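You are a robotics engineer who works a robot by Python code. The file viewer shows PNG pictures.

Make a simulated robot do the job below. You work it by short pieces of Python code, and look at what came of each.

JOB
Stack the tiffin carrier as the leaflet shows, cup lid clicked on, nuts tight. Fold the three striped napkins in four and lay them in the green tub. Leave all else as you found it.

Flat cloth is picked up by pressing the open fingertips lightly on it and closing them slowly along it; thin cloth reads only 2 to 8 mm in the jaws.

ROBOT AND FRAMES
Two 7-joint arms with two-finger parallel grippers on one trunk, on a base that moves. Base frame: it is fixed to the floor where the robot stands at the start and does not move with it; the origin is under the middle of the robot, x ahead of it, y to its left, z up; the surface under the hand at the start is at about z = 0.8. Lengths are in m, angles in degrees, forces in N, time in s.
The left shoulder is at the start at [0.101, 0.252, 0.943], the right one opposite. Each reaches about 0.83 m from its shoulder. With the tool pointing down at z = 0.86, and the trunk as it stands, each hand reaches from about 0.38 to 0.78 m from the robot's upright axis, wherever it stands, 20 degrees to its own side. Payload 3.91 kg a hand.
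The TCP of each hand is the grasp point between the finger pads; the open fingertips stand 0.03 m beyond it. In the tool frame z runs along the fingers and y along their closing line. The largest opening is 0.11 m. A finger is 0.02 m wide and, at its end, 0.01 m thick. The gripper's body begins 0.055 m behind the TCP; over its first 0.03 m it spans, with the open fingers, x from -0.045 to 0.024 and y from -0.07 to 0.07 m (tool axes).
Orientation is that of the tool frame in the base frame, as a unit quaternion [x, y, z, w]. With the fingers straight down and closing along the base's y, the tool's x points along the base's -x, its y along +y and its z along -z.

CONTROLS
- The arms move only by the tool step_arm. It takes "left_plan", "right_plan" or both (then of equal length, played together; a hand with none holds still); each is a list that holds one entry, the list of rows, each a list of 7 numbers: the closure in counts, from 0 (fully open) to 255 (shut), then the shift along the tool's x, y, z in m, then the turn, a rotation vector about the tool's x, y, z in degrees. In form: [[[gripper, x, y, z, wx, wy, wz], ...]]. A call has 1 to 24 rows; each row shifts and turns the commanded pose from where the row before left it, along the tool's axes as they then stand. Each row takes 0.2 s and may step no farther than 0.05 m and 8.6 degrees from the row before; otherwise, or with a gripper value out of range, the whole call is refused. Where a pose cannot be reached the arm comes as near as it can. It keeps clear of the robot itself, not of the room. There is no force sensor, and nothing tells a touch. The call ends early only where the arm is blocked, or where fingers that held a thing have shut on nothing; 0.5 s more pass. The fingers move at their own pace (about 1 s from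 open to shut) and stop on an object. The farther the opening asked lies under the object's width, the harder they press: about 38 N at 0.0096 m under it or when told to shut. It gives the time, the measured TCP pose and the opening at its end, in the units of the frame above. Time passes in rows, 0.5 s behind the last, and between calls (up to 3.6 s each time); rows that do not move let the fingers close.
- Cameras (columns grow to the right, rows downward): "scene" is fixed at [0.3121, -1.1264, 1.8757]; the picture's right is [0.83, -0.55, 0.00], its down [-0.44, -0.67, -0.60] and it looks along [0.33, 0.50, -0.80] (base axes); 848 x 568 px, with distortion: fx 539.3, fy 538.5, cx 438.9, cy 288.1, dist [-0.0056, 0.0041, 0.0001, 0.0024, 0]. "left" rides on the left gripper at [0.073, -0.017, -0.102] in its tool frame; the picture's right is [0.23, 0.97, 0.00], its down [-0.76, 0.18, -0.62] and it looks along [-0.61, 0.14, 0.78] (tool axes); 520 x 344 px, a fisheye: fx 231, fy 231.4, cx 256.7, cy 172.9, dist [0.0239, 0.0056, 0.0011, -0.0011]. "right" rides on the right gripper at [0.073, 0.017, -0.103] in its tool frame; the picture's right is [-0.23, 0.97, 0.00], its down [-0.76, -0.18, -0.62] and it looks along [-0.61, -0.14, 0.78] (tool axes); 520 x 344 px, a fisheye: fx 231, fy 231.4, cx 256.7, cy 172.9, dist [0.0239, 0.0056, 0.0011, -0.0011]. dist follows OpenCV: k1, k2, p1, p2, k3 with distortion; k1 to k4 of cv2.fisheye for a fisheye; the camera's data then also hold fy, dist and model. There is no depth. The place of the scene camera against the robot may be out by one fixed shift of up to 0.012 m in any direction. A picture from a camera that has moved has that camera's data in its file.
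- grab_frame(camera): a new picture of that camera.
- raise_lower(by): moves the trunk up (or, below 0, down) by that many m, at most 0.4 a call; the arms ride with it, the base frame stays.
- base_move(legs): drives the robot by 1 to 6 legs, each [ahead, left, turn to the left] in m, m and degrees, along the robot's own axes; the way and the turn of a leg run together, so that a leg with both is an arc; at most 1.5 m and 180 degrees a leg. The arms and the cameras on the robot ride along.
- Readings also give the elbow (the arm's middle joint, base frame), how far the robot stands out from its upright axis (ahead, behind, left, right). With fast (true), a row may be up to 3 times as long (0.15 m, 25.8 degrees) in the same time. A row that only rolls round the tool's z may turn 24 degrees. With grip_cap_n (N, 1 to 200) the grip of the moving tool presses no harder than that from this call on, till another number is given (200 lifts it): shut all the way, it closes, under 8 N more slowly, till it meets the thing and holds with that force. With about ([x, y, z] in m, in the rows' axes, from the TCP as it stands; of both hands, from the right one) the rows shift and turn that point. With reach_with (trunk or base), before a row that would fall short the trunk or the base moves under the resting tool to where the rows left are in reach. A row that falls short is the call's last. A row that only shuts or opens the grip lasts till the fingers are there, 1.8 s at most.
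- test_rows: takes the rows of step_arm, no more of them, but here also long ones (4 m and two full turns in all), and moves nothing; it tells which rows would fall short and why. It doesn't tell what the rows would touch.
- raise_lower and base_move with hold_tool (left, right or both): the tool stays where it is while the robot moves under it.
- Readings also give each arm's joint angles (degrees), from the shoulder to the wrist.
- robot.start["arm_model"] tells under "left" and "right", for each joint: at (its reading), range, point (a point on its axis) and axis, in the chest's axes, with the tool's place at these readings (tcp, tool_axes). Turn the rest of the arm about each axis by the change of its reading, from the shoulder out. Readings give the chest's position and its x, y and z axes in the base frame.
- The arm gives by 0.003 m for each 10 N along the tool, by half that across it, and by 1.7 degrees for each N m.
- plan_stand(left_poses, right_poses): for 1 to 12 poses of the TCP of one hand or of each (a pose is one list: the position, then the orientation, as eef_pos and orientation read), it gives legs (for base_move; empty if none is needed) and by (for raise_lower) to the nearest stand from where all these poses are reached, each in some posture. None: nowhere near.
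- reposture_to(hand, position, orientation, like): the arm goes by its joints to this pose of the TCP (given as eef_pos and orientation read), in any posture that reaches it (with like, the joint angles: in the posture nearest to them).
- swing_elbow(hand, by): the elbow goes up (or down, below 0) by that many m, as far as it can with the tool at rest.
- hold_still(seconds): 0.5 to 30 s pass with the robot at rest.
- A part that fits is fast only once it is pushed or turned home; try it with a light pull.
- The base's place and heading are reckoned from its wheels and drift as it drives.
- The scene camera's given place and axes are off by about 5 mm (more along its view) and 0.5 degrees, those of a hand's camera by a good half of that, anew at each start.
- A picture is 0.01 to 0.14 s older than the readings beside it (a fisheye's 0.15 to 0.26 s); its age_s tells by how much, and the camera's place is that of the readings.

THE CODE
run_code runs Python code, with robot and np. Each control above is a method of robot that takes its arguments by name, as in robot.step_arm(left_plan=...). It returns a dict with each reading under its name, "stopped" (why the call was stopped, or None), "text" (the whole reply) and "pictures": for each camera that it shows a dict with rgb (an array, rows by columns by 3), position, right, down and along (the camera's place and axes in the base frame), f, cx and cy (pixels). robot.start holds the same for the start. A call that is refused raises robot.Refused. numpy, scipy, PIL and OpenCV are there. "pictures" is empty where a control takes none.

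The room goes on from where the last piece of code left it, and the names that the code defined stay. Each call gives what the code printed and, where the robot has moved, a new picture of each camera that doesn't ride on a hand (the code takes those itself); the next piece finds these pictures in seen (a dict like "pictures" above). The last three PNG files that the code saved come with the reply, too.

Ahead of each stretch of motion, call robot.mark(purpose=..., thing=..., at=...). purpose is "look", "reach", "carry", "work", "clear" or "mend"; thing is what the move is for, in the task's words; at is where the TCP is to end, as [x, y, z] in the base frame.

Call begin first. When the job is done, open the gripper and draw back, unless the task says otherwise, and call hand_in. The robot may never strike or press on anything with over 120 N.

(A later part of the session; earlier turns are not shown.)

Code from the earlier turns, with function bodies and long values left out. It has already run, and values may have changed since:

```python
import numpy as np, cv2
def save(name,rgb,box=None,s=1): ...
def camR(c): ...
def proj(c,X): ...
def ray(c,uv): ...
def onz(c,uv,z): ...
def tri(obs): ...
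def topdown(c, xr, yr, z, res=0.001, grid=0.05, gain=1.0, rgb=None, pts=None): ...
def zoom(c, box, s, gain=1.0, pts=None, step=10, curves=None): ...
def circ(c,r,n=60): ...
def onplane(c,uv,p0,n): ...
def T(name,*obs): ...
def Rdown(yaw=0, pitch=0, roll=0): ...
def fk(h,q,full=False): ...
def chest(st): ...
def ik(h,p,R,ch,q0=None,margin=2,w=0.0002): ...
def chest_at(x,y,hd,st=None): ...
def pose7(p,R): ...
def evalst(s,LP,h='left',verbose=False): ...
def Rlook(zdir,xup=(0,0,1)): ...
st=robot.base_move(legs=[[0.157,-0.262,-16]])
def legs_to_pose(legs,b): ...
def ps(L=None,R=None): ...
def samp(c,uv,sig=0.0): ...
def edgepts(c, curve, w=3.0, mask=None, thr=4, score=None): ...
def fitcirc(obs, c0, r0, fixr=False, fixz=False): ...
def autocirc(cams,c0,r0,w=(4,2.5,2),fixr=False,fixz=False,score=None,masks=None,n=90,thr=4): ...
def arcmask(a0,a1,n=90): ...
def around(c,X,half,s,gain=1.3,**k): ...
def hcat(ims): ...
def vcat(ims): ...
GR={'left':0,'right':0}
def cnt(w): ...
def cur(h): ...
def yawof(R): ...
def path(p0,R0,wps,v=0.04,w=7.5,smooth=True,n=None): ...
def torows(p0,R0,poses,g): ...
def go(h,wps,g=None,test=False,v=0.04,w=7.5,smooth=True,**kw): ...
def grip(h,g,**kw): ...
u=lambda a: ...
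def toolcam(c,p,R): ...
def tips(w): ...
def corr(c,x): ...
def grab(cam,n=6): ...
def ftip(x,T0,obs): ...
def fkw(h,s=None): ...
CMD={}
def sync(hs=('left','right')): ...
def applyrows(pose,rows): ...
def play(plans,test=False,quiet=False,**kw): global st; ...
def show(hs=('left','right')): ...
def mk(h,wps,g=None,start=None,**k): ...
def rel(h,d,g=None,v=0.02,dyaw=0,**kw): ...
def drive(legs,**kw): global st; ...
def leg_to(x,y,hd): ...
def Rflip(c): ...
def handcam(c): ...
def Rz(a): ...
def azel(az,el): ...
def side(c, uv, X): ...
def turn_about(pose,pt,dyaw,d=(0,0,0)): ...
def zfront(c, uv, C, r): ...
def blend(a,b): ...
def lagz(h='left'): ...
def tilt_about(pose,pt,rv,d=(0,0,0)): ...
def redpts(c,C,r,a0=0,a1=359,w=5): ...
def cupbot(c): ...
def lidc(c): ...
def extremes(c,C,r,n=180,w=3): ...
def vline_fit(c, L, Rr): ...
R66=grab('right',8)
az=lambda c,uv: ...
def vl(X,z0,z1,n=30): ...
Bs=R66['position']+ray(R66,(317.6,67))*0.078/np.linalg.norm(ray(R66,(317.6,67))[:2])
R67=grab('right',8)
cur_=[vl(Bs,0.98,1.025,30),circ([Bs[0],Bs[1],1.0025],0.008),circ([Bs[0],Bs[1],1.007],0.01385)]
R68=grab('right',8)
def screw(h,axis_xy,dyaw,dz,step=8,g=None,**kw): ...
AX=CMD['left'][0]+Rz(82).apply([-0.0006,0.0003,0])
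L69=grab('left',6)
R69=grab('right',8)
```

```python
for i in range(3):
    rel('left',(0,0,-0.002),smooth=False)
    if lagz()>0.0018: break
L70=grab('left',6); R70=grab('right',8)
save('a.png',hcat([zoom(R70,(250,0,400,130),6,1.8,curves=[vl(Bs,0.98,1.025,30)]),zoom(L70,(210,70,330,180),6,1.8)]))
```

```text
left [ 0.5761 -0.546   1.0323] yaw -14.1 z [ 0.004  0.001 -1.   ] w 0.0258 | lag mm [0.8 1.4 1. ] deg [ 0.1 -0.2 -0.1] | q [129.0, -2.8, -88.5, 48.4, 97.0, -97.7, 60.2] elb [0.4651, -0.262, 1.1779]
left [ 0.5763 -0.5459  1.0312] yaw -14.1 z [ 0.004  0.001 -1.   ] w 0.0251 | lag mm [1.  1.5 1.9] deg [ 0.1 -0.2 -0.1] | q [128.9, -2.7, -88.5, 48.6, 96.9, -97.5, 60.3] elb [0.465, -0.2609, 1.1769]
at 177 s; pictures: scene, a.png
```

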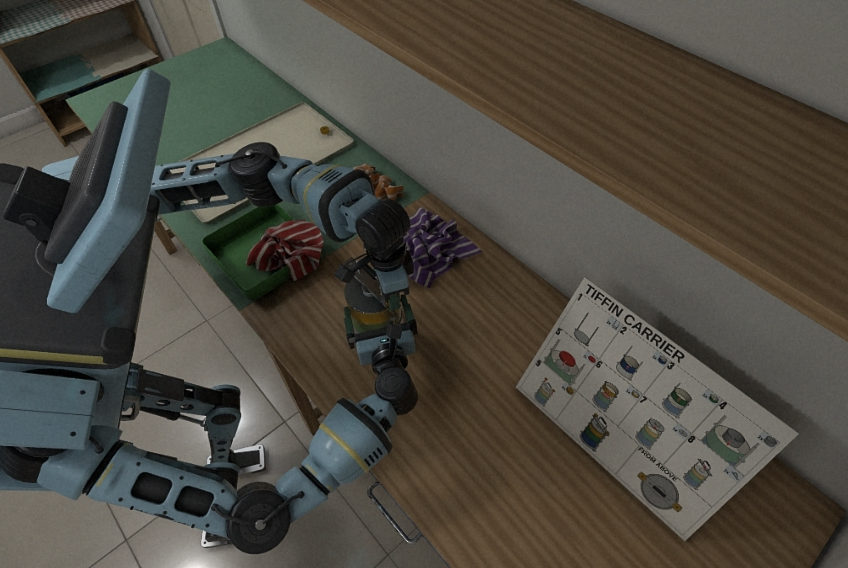

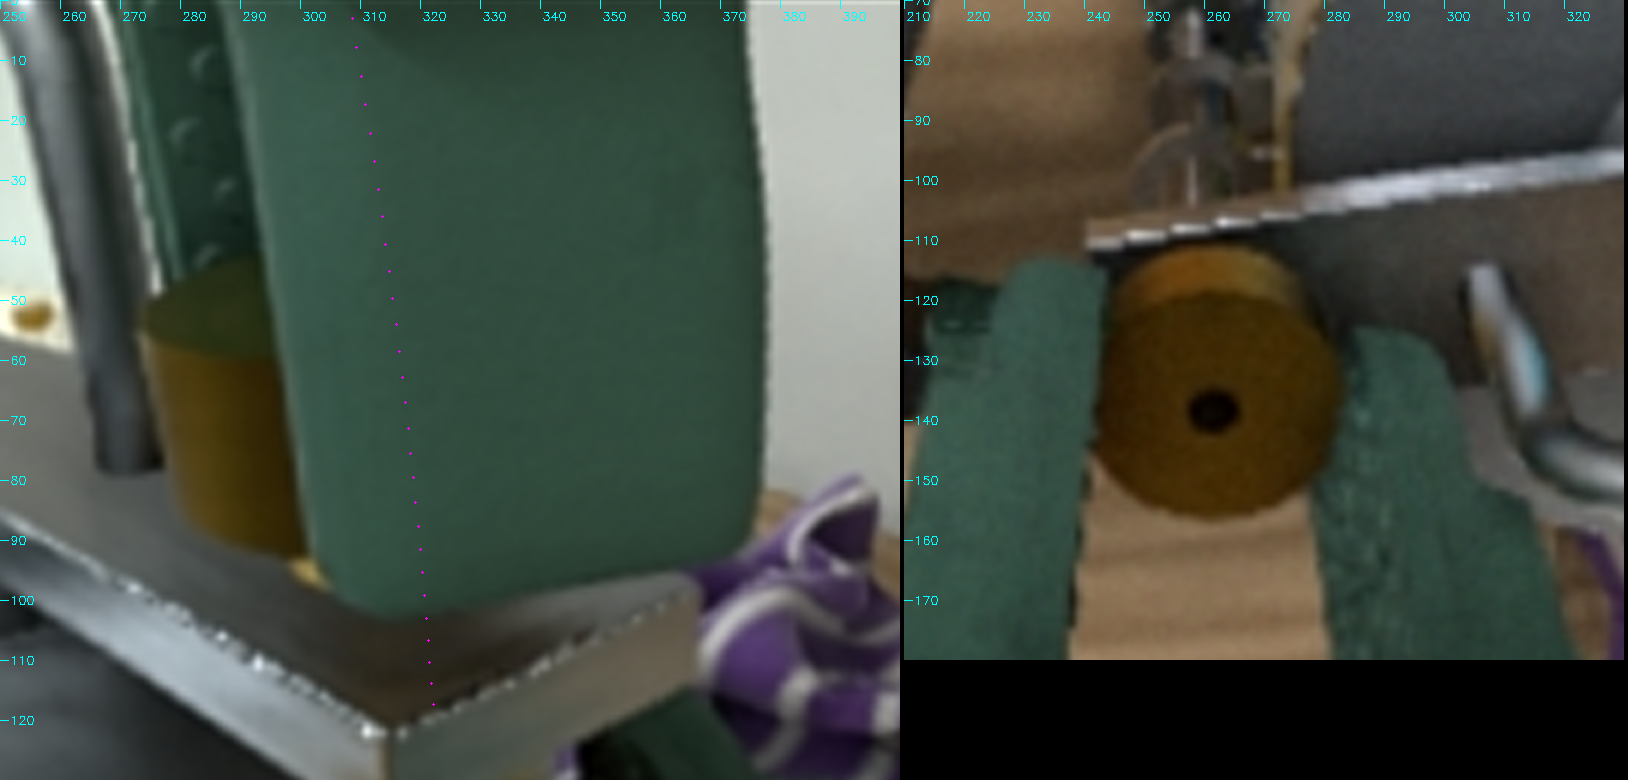

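```python
def settle(t=0.5):
    global st
    st=robot.hold_still(seconds=t)
screw('left',AX,-72,-0.0015,step=8); settle(); show(['left'])
L71=grab('left',6); R71=grab('right',8)
save('a.png',hcat([zoom(R71,(250,0,400,130),6,1.8,curves=[vl(Bs,0.98,1.025,30)]),zoom(L71,(210,70,330,180),6,1.8)]))
```

```text
left [ 0.5759 -0.5462  1.0311] yaw -86.1 z [ 0.006  0.    -1.   ] w 0.0251 | lag mm [1.3 1.4 3.3] deg [ 0.  -0.3 -0.1] | q [128.2, -2.9, -87.0, 48.5, 95.3, -98.2, -11.6] elb [0.465, -0.2622, 1.1739]
left [ 0.5759 -0.5462  1.0311] yaw -86.2 z [ 0.007  0.002 -1.   ] w 0.0251 | lag mm [1.3 1.4 3.3] deg [ 0.1 -0.4 -0.2] | q [128.2, -2.9, -87.0, 48.5, 95.2, -98.2, -11.7] elb [0.465, -0.2622, 1.1739]
at 179 s; pictures: scene, a.png
```

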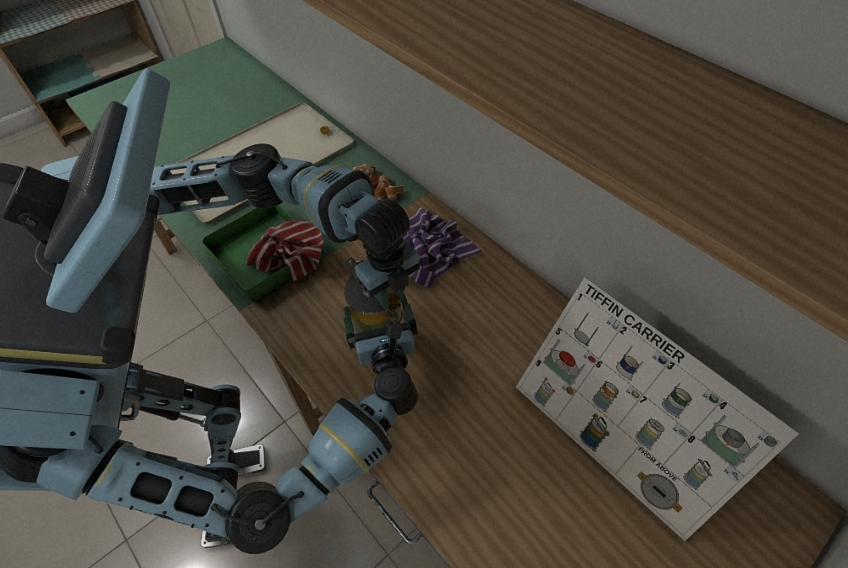

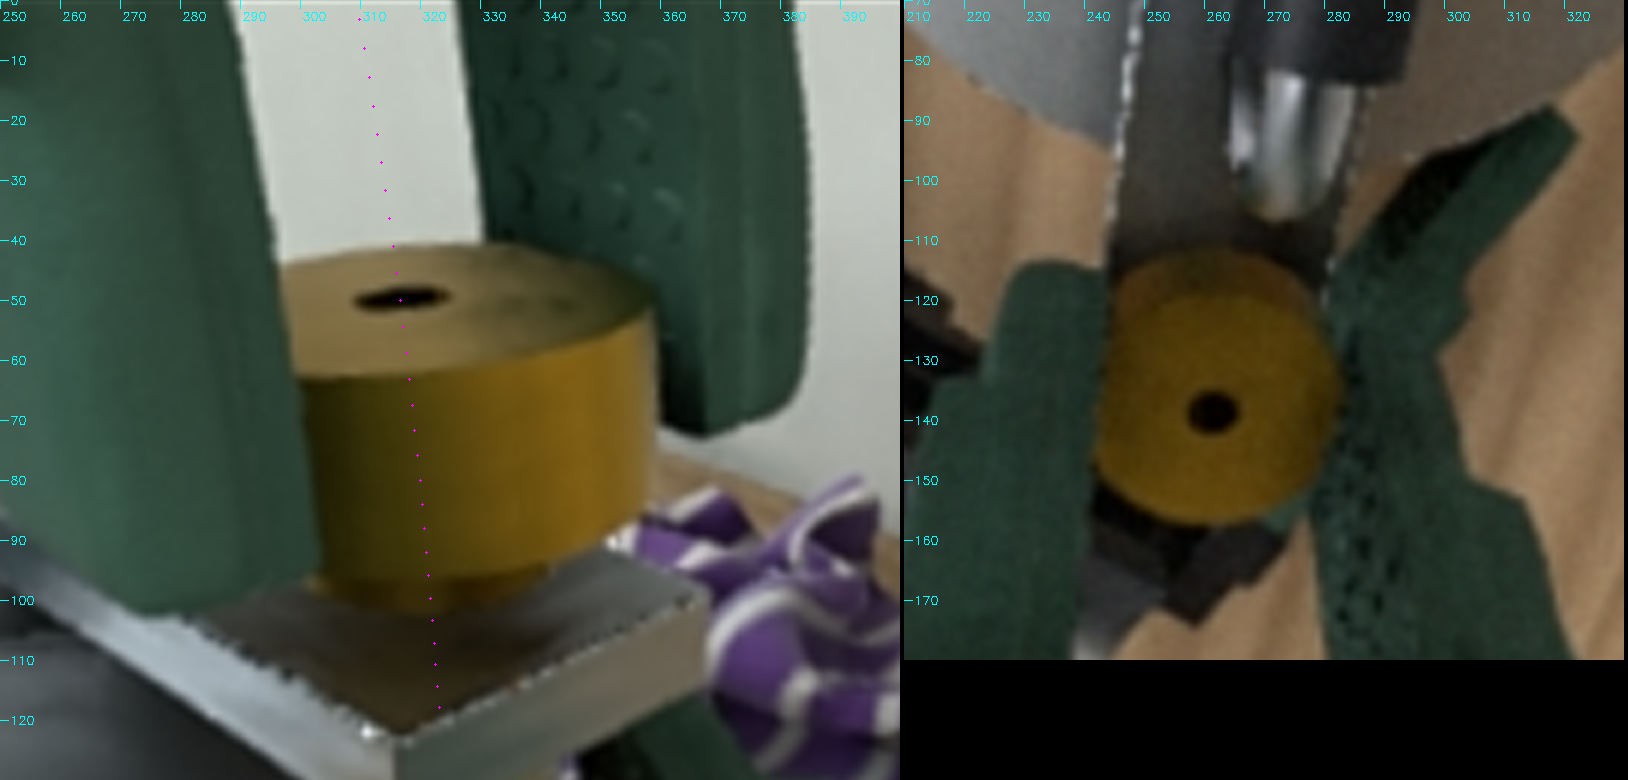

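```python
screw('left',AX,-152,0,step=8.5); settle(); show(['left','right'])
L72=grab('left',6); R72=grab('right',8)
save('a.png',hcat([zoom(R72,(250,0,400,130),6,1.8,curves=[vl(Bs,0.98,1.025,30)]),zoom(L72,(210,70,330,180),6,1.8)]))
```

```text
left [ 0.5758 -0.5454  1.0308] yaw 121.8 z [ 0.003 -0.004 -1.   ] w 0.0251 | lag mm [1.  0.9 3. ] deg [-0.2 -0.1 -0.2] | q [127.4, -2.5, -84.7, 49.0, 93.4, -99.2, -163.4] elb [0.467, -0.2608, 1.1682]
left [ 0.5758 -0.5454  1.0308] yaw 121.8 z [ 0.003 -0.004 -1.   ] w 0.0251 | lag mm [1.  0.9 3. ] deg [-0.2 -0.1 -0.2] | q [127.4, -2.5, -84.7, 49.0, 93.4, -99.2, -163.5] elb [0.467, -0.2608, 1.1682]
right [ 0.5498 -0.523   0.9484] yaw -106.4 z [ 0.307  0.949 -0.069] w 0.1098 | lag mm [-0.9  0.5  1. ] deg [-0.  -0.1  0.1] | q [83.6, 24.5, -57.2, 74.9, 136.5, -56.1, 99.4] elb [0.1911, -0.7681, 0.9479]
at 184 s; pictures: scene, a.png
```

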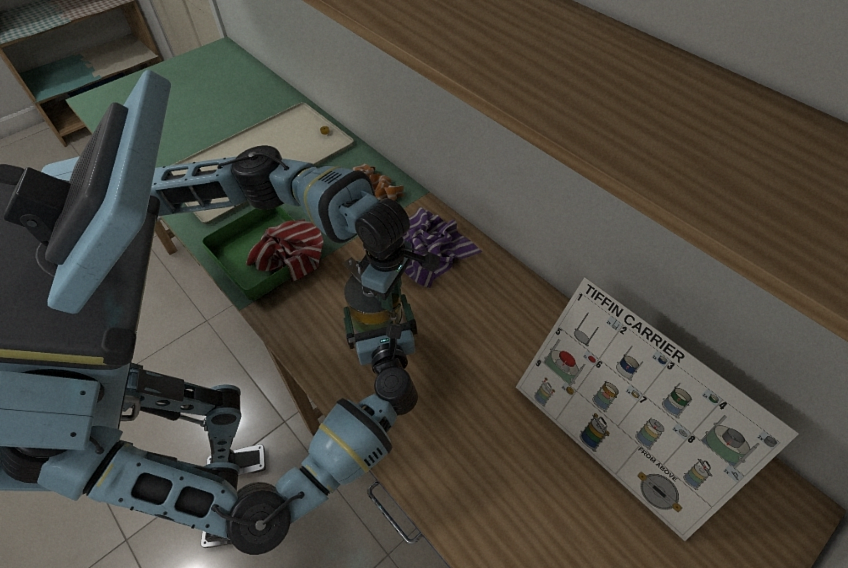

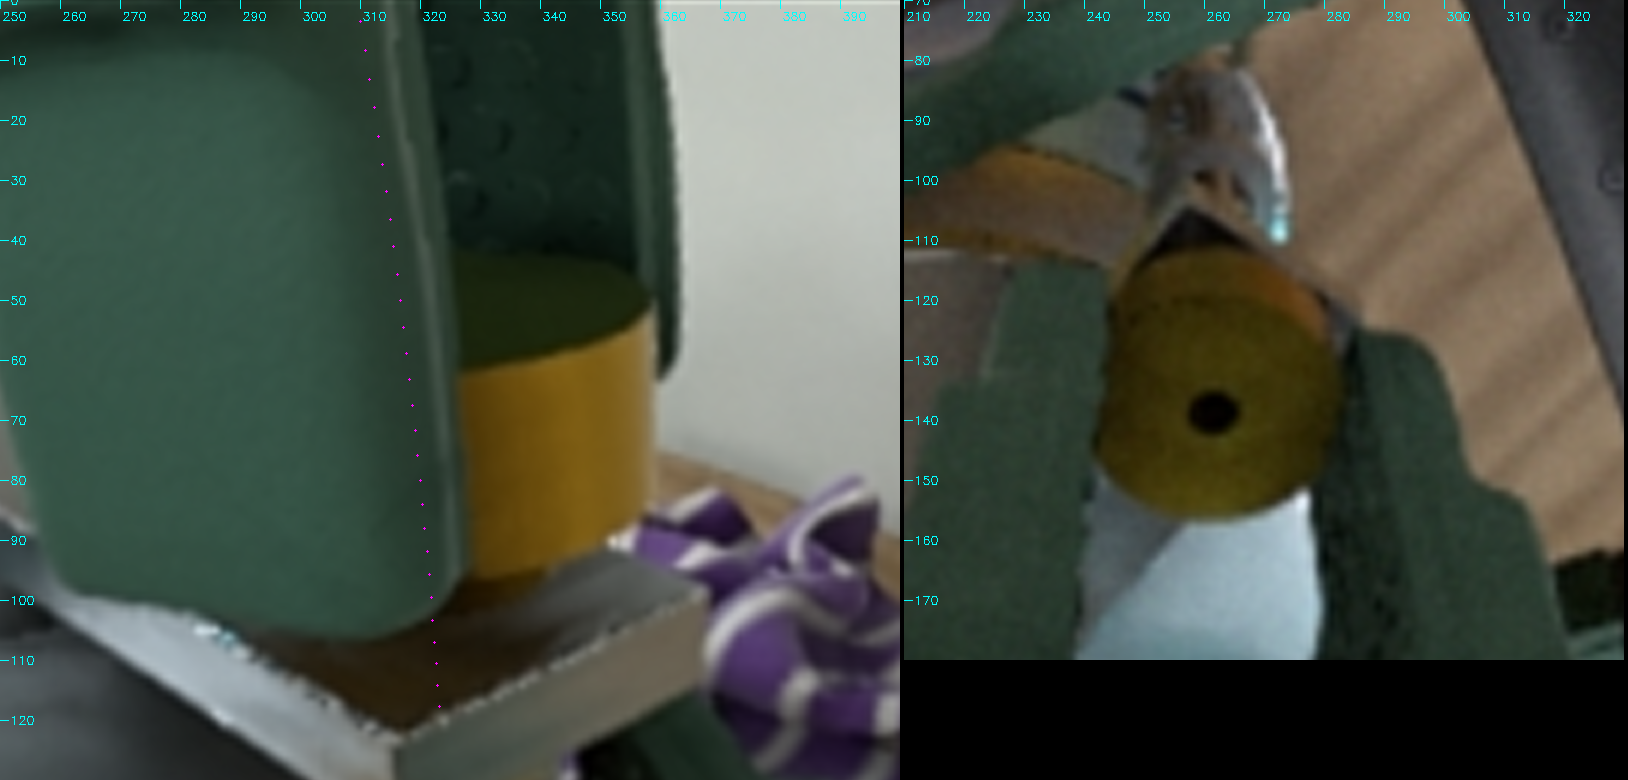

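```python
def vedge(c,x0,x1,y0,y1,f):
    im=c['rgb'][y0:y1,x0:x1]; v=f(im).mean(1); g=np.abs(np.diff(v)); k=g.argmax(); a=max(k-2,0); w=g[a:k+3]
    return round(float(y0+0.5+(w*np.arange(a,a+len(w))).sum()/w.sum()),2)
yel=lambda im:(im[...,0]-im[...,2])
def nutB(c): return dict(top=vedge(c,340,348,36,50,lambda im:im[...,0]-0.0*im[...,1]),bot=vedge(c,343,349,84,100,yel),collar=vedge(c,328,333,98,108,yel),bar=vedge(c,340,346,106,114,lambda im:im.mean(-1)),cloth=vedge(c,388,393,74,84,lambda im:im[...,1]))
for n,c in [(71,R71),(72,R72)]: print(n,nutB(c))
save('a.png',hcat([zoom(c,(300,70,370,125),11,2.5) for c in (R71,R72)]))
```

```text
71 {'top': 42.8, 'bot': 91.82, 'collar': 100.64, 'bar': 110.81, 'cloth': 81.66}
72 {'top': 42.67, 'bot': 92.54, 'collar': 101.34, 'bar': 109.62, 'cloth': 81.66}
at 184 s; pictures: a.png
```

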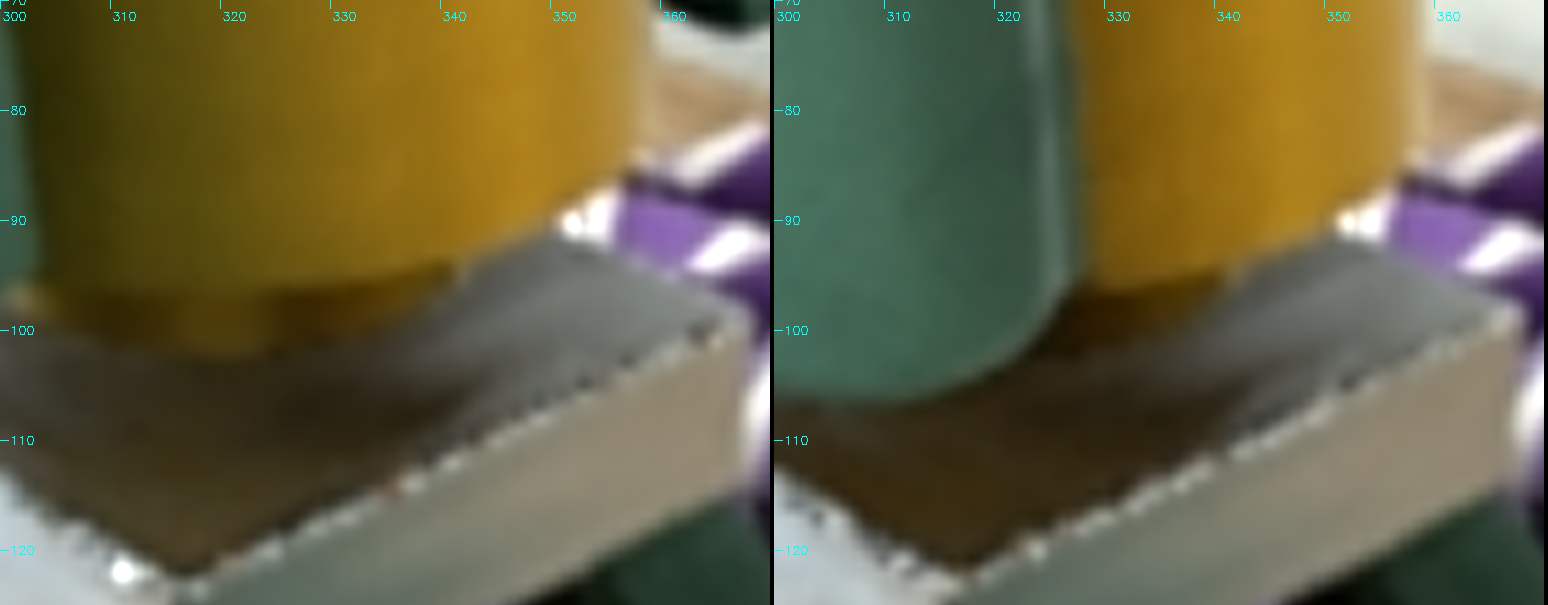

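```python
def rewind(h,axis_xy,dyaw,zgrip,lift=0.009,wopen=0.0325,pre=0.0012):
    p0,R0=CMD[h]; go_=cnt(wopen); gc=cnt(0.012)
    a=np.array([axis_xy[0],axis_xy[1],0.])
    P1=(a+[0,0,zgrip],R0); P2=(a+[0,0,zgrip+lift],Rz(8)*R0)
    rows=[[go_,0,0,0,0,0,0]]+torows(p0,R0,[P2],go_)
    n=int(np.ceil((dyaw-16)/23.5)); rows+=[[go_,0,0,0,0,0,-(dyaw-16)/n]]*n
    pe=applyrows((p0,R0),rows)
    rows+=torows(*pe,[(a+[0,0,zgrip],Rz(8)*pe[1])],go_)+[[go_,0,0,0,0,0,0],[gc,0,0,0,0,0,0],[gc,0,0,pre,0,0,0]]
    return rows
def rolls(dyaw,step=16):
    n=int(np.ceil(abs(dyaw)/step)); return [[cnt(0.012),0,0,0,0,0,-dyaw/n]]*n
robot.mark(purpose='work',thing='nut',at=[0.5758,-0.5455,1.03])
play({'left':rewind('left',AX,326,1.0303)}); settle()
R73=grab('right',8); L73=grab('left',4); print(nutB(R73))
play({'left':rolls(-176)}); settle(); show(['left'])
R74=grab('right',8); L74=grab('left',4); print(nutB(R74))
save('a.png',vcat([hcat([zoom(c,(280,30,390,125),7,2.2) for c in (R73,R74)]),hcat([zoom(c,(210,90,320,170),7,2.2) for c in (L73,L74)])]))
```

```text
left [ 0.5758 -0.5455  1.0307] yaw 88.1 z [ 0.001 -0.001 -1.   ] w 0.0262 | lag mm [1.  1.5 1.6] deg [-0.1 -0.1  0.1] | q [130.3, -2.6, -92.4, 48.8, 100.8, -95.5, 162.3] elb [0.4641, -0.26, 1.1849]
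{'top': 42.99, 'bot': 92.21, 'collar': 101.23, 'bar': 109.3, 'cloth': 79.99}
left [ 0.5757 -0.546   1.0304] yaw -88.2 z [ 0.004 -0.001 -1.   ] w 0.0262 | lag mm [0.9 1.  1.3] deg [-0.1 -0.2 -0.2] | q [128.3, -2.5, -86.7, 49.2, 95.2, -98.2, -13.5] elb [0.467, -0.2601, 1.1721]
left [ 0.5757 -0.546   1.0304] yaw -88.4 z [ 0.007 -0.004 -1.   ] w 0.0262 | lag mm [0.9 1.  1.3] deg [-0.2 -0.4 -0.4] | q [128.3, -2.5, -86.7, 49.2, 95.2, -98.2, -13.5] elb [0.467, -0.2601, 1.1721]
{'top': 44.35, 'bot': 92.61, 'collar': 101.57, 'bar': 108.71, 'cloth': 79.92}
at 192 s; pictures: scene, a.png
```

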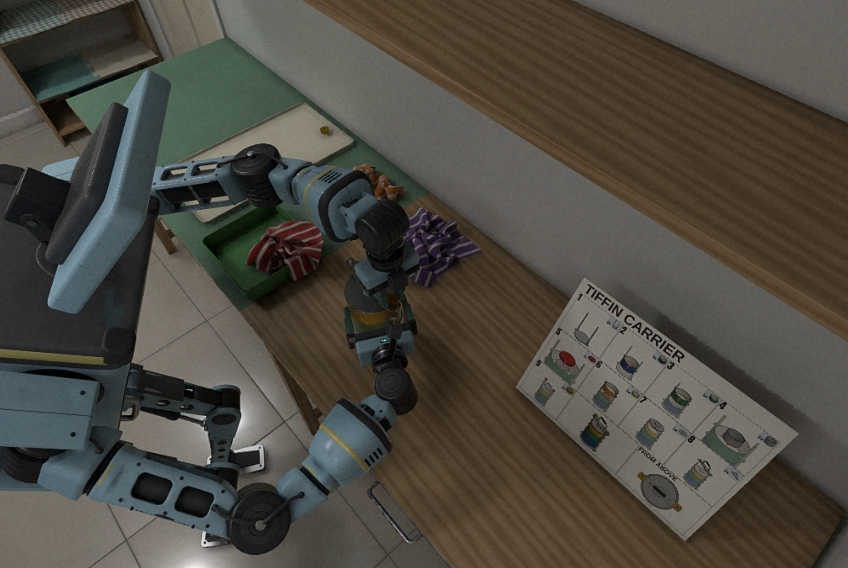

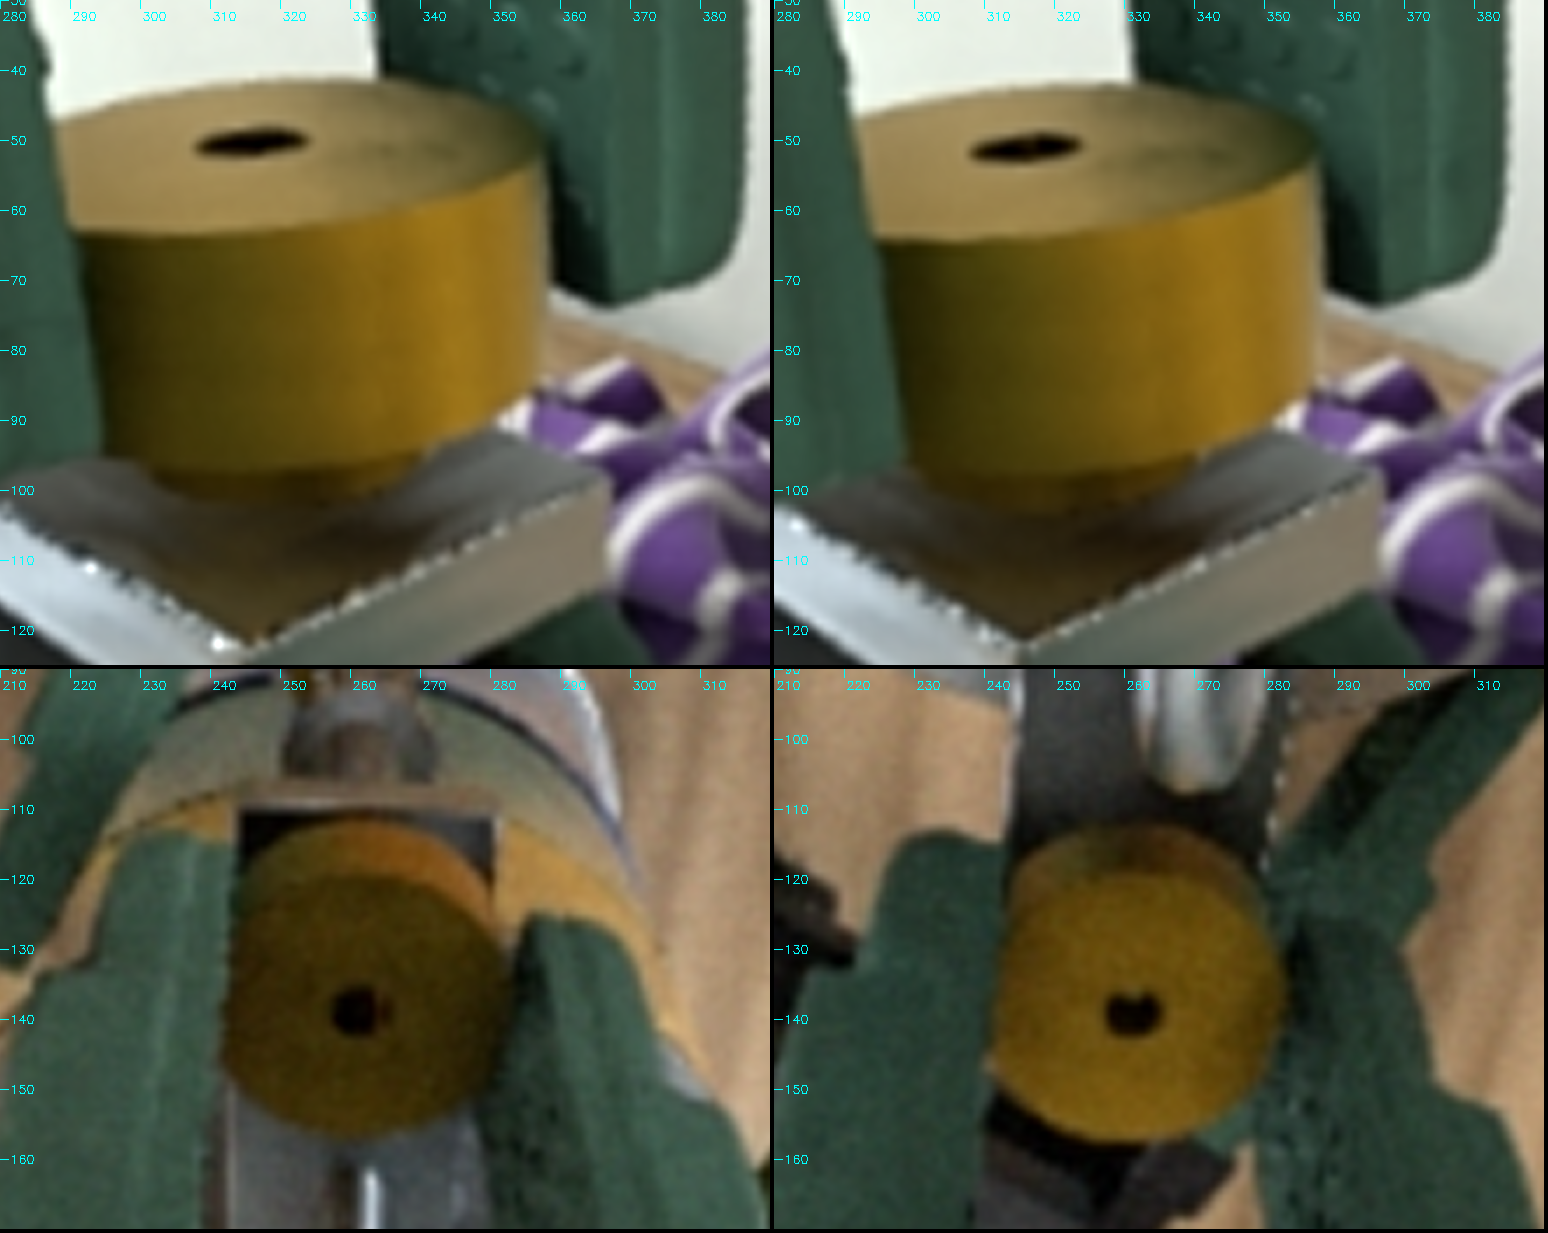

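```python
zz=lambda c,uv: side(c,uv,Bs)[1]
print('R67 top',zz(R67,(313.5,16.5)),'collar front',zfront(R67,(317,70.2),Bs*[1,1,0],0.008)[2],'body front',zfront(R67,(317,61.3),Bs*[1,1,0],0.0138)[2])
print('R74 top',zz(R74,(316.3,51)),'collar front',zfront(R74,(320,103.7),Bs*[1,1,0],0.008)[2],'body front',zfront(R74,(320,97.5),Bs*[1,1,0],0.0138)[2])
print('bar at hole',zz(R66,(318,97)),zz(R67,(318.5,97)))
play({'left':rolls(-152)}); settle(); show(['left'])
R75=grab('right',8); L75=grab('left',4); print(nutB(R75))
save('a.png',hcat([zoom(c,(280,30,390,125),7,2.2) for c in (R72,R75)]))
```

```text
R67 top 1.0173 collar front 1.0017 body front 1.0063
R74 top 1.0058 collar front 0.99 body front 0.995
bar at hole 0.9887 0.9886
left [ 0.576  -0.5463  1.0302] yaw 119.6 z [ 0.005 -0.003 -1.   ] w 0.0251 | lag mm [1.2 0.7 1.1] deg [-0.2 -0.3 -0.4] | q [126.9, -2.5, -83.4, 49.2, 92.0, -99.8, -165.4] elb [0.4672, -0.2612, 1.1659]
left [ 0.5759 -0.5463  1.0302] yaw 119.6 z [ 0.005 -0.003 -1.   ] w 0.0251 | lag mm [1.1 0.7 1.1] deg [-0.2 -0.3 -0.4] | q [126.9, -2.6, -83.4, 49.2, 92.0, -99.8, -165.5] elb [0.4672, -0.2612, 1.1659]
{'top': 43.87, 'bot': 92.38, 'collar': 99.39, 'bar': 107.82, 'cloth': 79.93}
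at 195 s; pictures: scene, a.png
```

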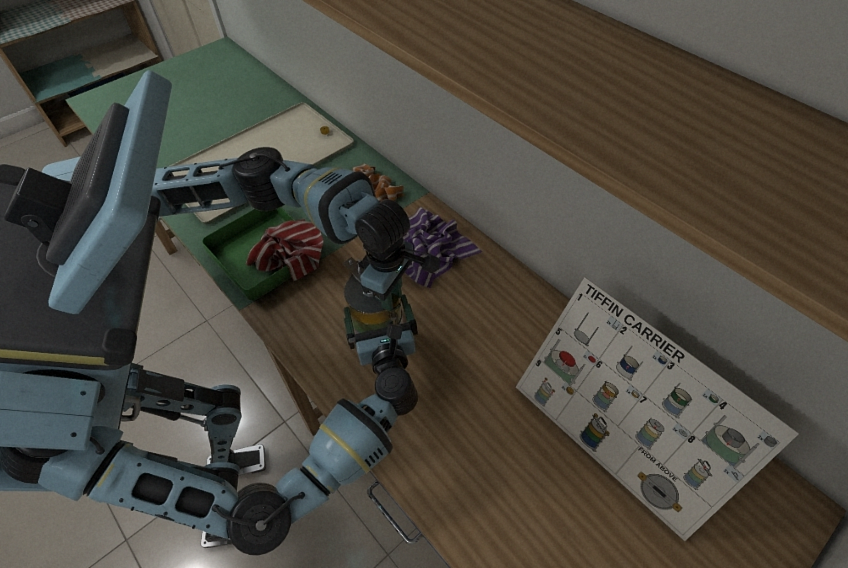

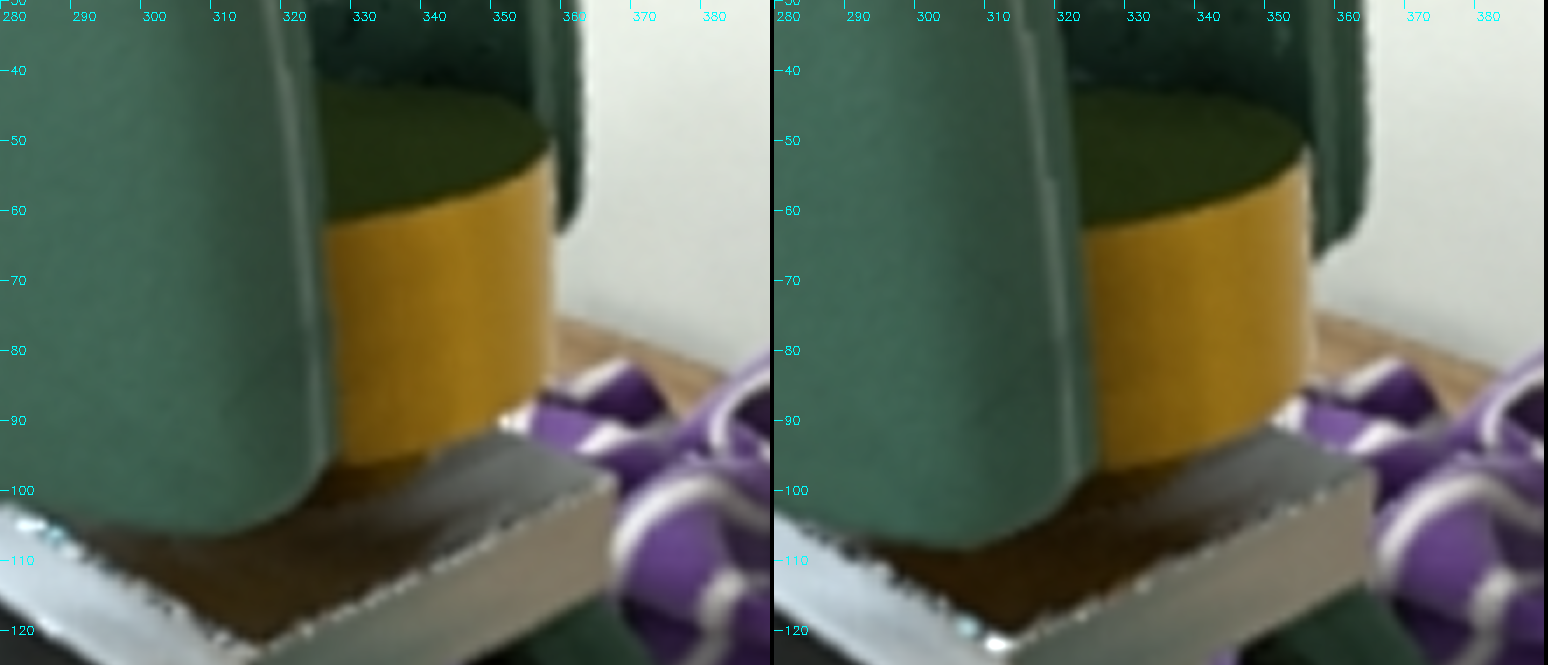

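```python
def lagyaw(h='left'): return float(np.degrees((cur(h)[1]*CMD[h][1].inv()).as_rotvec()[2]))
play({'left':rewind('left',AX,328,1.0298)},quiet=True)
play({'left':rolls(-176)}); settle()
R76=grab('right',8); print(nutB(R76),lagyaw(), 'top',zz(R76,(316,52)))
if lagyaw()<0.6:
    play({'left':rolls(-152)}); settle(); show(['right'])
R77=grab('right',8); print(nutB(R77),lagyaw())
save('a.png',hcat([zoom(c,(280,30,390,125),7,2.2) for c in (R76,R77)]))
```

```text
left [ 0.576  -0.5462  1.0306] yaw -88.1 z [ 0.006  0.003 -1.   ] w 0.0266 | lag mm [1.2 0.8 2. ] deg [ 0.2 -0.3 -0.1] | q [128.5, -2.8, -87.3, 48.5, 95.7, -98.2, -13.7] elb [0.4651, -0.2621, 1.174]
{'top': 45.52, 'bot': 95.45, 'collar': 99.55, 'bar': 109.36, 'cloth': 79.92} -0.21724757504805084 top 1.0055
left [ 0.5761 -0.5461  1.0304] yaw 119.8 z [ 0.005  0.001 -1.   ] w 0.0266 | lag mm [1.3 0.9 1.8] deg [ 0.1 -0.3 -0.2] | q [126.7, -2.9, -83.6, 48.5, 91.9, -99.9, -165.6] elb [0.4659, -0.2629, 1.1661]
right [ 0.5503 -0.5228  0.9483] yaw -106.4 z [ 0.309  0.949 -0.07 ] w 0.1098 | lag mm [-0.4  0.7  0.9] deg [-0.  -0.1 -0. ] | q [83.6, 24.6, -57.7, 74.7, 137.1, -56.0, 99.0] elb [0.1899, -0.769, 0.95]
{'top': 46.4, 'bot': 96.62, 'collar': 100.4, 'bar': 109.56, 'cloth': 79.94} -0.25719979399714343
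at 206 s; pictures: scene, a.png
```

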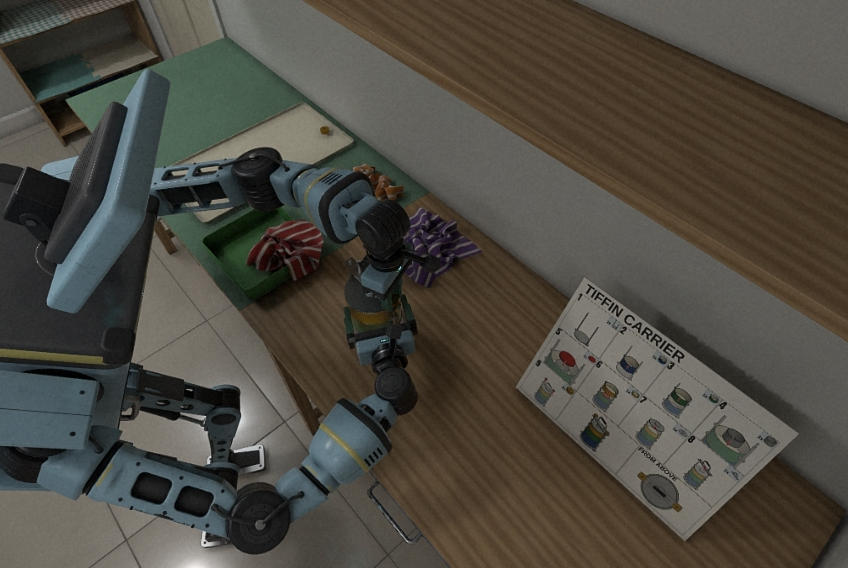

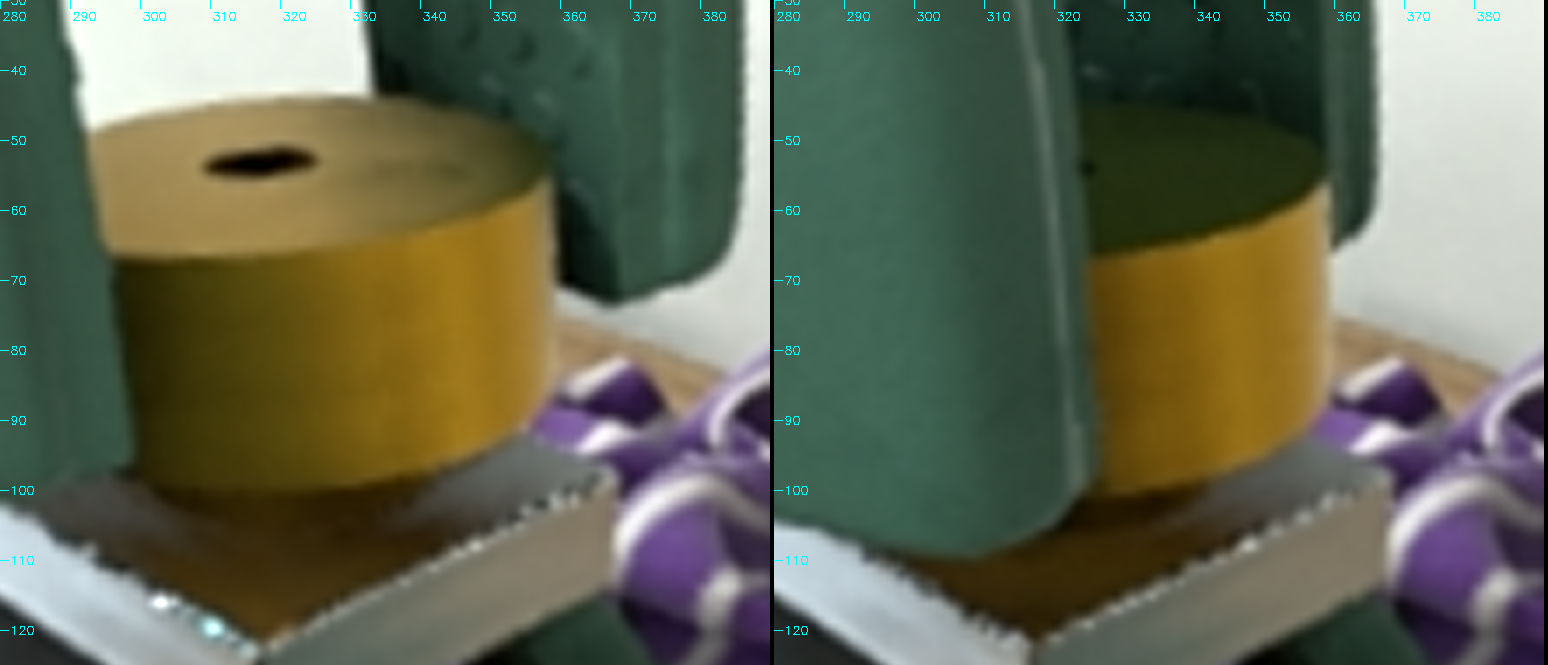

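```python
import inspect
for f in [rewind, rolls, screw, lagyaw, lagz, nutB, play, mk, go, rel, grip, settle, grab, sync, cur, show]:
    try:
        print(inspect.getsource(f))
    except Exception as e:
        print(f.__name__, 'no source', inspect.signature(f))
show()
print(AX, Bs)
```

```text
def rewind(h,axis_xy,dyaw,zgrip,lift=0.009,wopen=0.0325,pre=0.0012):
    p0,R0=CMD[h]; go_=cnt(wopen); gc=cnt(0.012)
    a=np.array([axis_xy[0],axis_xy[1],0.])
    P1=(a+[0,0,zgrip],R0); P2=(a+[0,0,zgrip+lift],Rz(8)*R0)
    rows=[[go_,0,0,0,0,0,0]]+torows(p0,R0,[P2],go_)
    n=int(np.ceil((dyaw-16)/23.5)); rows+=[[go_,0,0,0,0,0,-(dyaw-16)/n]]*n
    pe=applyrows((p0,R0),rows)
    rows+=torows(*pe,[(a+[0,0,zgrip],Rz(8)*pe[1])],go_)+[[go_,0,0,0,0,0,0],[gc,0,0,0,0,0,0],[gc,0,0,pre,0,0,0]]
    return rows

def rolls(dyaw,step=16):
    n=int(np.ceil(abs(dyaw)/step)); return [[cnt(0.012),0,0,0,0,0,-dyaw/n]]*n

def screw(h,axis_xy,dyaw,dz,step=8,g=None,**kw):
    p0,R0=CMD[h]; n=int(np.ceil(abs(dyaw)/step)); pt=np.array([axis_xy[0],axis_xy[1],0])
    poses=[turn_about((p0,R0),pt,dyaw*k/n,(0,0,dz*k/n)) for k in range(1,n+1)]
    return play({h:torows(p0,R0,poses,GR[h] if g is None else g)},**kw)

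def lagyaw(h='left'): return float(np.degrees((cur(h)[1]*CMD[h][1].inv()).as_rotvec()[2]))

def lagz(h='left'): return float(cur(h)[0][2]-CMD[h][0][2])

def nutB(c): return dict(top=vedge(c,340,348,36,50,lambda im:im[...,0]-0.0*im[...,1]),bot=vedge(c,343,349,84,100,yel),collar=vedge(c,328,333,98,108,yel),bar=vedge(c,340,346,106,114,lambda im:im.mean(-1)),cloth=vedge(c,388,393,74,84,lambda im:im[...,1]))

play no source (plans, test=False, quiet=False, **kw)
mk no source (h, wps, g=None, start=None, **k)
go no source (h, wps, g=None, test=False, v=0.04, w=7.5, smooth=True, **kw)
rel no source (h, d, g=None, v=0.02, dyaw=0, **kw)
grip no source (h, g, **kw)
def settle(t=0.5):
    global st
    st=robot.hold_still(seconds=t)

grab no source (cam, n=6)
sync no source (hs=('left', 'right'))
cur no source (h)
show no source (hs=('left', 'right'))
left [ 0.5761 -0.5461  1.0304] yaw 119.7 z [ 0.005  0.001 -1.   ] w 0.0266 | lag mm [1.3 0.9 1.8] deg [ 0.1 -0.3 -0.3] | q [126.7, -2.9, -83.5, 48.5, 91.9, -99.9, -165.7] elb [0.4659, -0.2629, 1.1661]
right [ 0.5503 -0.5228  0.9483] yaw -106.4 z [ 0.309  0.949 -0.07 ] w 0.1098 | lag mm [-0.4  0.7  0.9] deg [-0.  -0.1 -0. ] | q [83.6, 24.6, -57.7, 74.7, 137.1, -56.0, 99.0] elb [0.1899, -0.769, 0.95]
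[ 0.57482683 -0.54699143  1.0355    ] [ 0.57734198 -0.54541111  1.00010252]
at 206 s; pictures: none, as the robot has not moved
```

```python
robot.mark(purpose="work",thing="nut",at=[0.575,-0.547,1.029])
play({'left':rewind('left',AX,328,1.029)})
settle(); print('lagyaw',lagyaw(),'lagz',lagz())
Ra=grab('right'); print(nutB(Ra))
play({'left':rolls(-80)}); settle(); print('lagyaw',lagyaw(),'lagz',lagz()); show()
Rb=grab('right'); print(nutB(Rb))
save('a.png',hcat([zoom(Ra,(250,10,400,130),4),zoom(Rb,(250,10,400,130),4)]))
```

```text
left [ 0.5762 -0.5455  1.0296] yaw 88.4 z [ 0.  0. -1.] w 0.027 | lag mm [1.4 1.5 1.8] deg [0.  0.  0.4] | q [130.4, -2.7, -92.0, 48.5, 100.6, -96.0, 162.3] elb [0.4639, -0.261, 1.183]
lagyaw 0.3792938170034712 lagz 0.0018000000000002458
{'top': 46.22, 'bot': 96.55, 'collar': 100.38, 'bar': 109.13, 'cloth': 79.97}
left [ 0.5752 -0.5456  1.0298] yaw 7.8 z [-0.004 -0.    -1.   ] w 0.027 | lag mm [0.4 1.4 2. ] deg [-0.   0.2 -0.2] | q [128.5, -2.6, -88.6, 48.7, 97.2, -97.4, 82.1] elb [0.4649, -0.2609, 1.176]
lagyaw -0.2042072544169692 lagz 0.002000000000000224
left [ 0.5752 -0.5455  1.0298] yaw 7.8 z [-0.004 -0.    -1.   ] w 0.027 | lag mm [0.4 1.5 2. ] deg [-0.   0.2 -0.2] | q [128.5, -2.6, -88.6, 48.7, 97.2, -97.4, 82.1] elb [0.4649, -0.2609, 1.176]
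right [ 0.55   -0.5228  0.9485] yaw -105.5 z [ 0.308  0.949 -0.07 ] w 0.1098 | lag mm [-0.7  0.7  1.1] deg [-0.1 -0.2  0. ] | q [83.5, 24.6, -57.9, 74.4, 137.3, -56.0, 98.7] elb [0.19, -0.768, 0.952]
{'top': 47.29, 'bot': 97.86, 'collar': 103.34, 'bar': 110.2, 'cloth': 81.95}
at 214 s; pictures: scene, a.png
```

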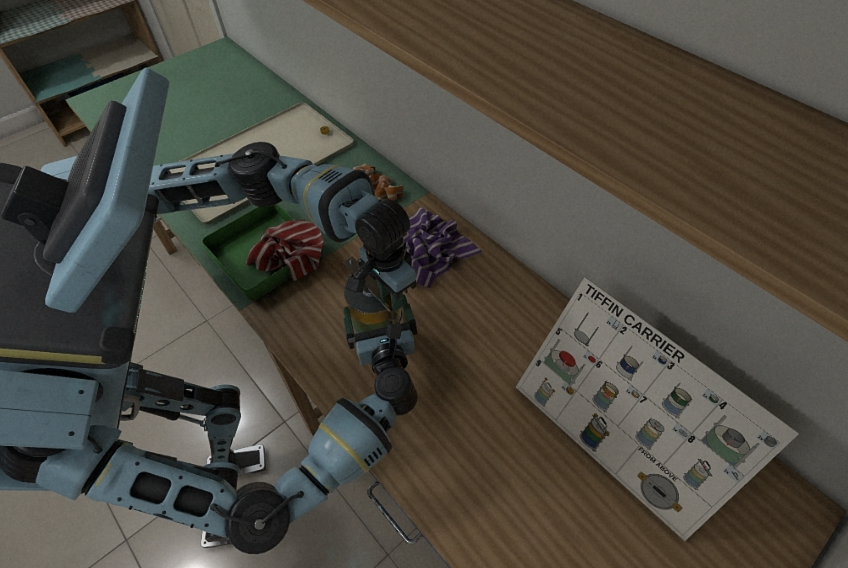

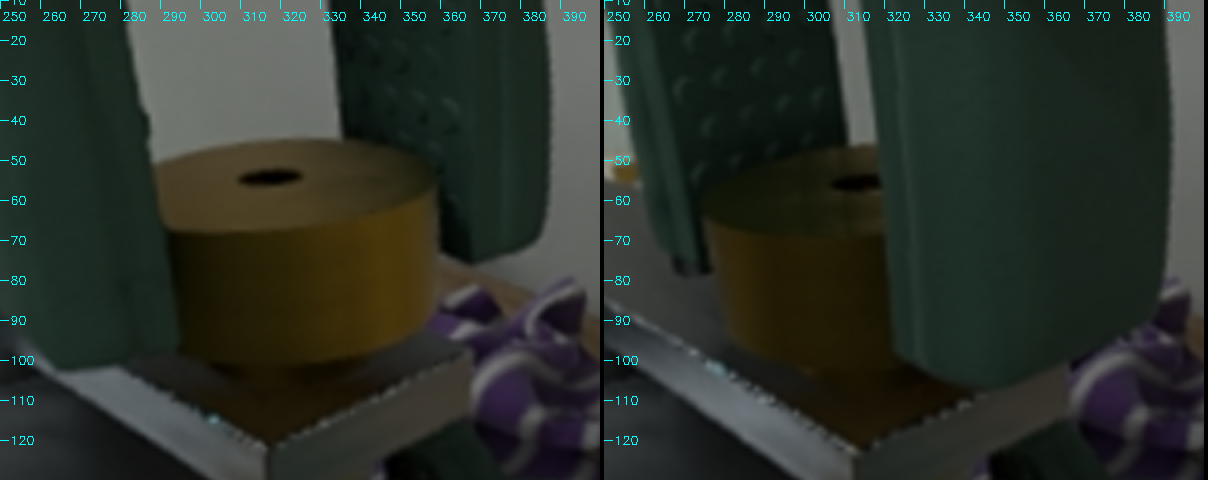

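```python
Sa=grab('scene')
play({'left':rolls(-96)}); settle(); print('lagyaw',lagyaw(),'lagz',lagz()); show()
Rc=grab('right'); print(nutB(Rc))
La=grab('left')
save('a.png',hcat([zoom(Ra,(250,10,400,130),4),zoom(Rc,(250,10,400,130),4)]))
save('b.png',hcat([Ra['rgb'],Rc['rgb']]))
```

```text
left [ 0.575  -0.5456  1.0297] yaw -87.7 z [-0.001  0.001 -1.   ] w 0.027 | lag mm [0.2 1.4 1.9] deg [0.1 0.1 0.3] | q [128.1, -2.7, -87.1, 48.5, 95.7, -98.2, -13.4] elb [0.4661, -0.2621, 1.1729]
lagyaw -0.055209766915559864 lagz 0.0019000000000002348
left [ 0.575  -0.5457  1.0297] yaw -88.1 z [-0.001  0.001 -1.   ] w 0.027 | lag mm [0.2 1.3 1.9] deg [ 0.1  0.1 -0.1] | q [128.1, -2.7, -87.1, 48.6, 95.6, -98.3, -13.6] elb [0.4661, -0.2621, 1.1729]
right [ 0.55   -0.5227  0.9486] yaw -106.4 z [ 0.307  0.949 -0.069] w 0.1098 | lag mm [-0.7  0.8  1.2] deg [-0.  -0.1  0.1] | q [83.9, 24.7, -58.1, 74.6, 137.5, -55.8, 98.7] elb [0.1909, -0.7692, 0.9521]
{'top': 48.11, 'bot': 97.01, 'collar': 101.85, 'bar': 108.35, 'cloth': 81.62}
at 216 s; pictures: scene, a.png, b.png
```

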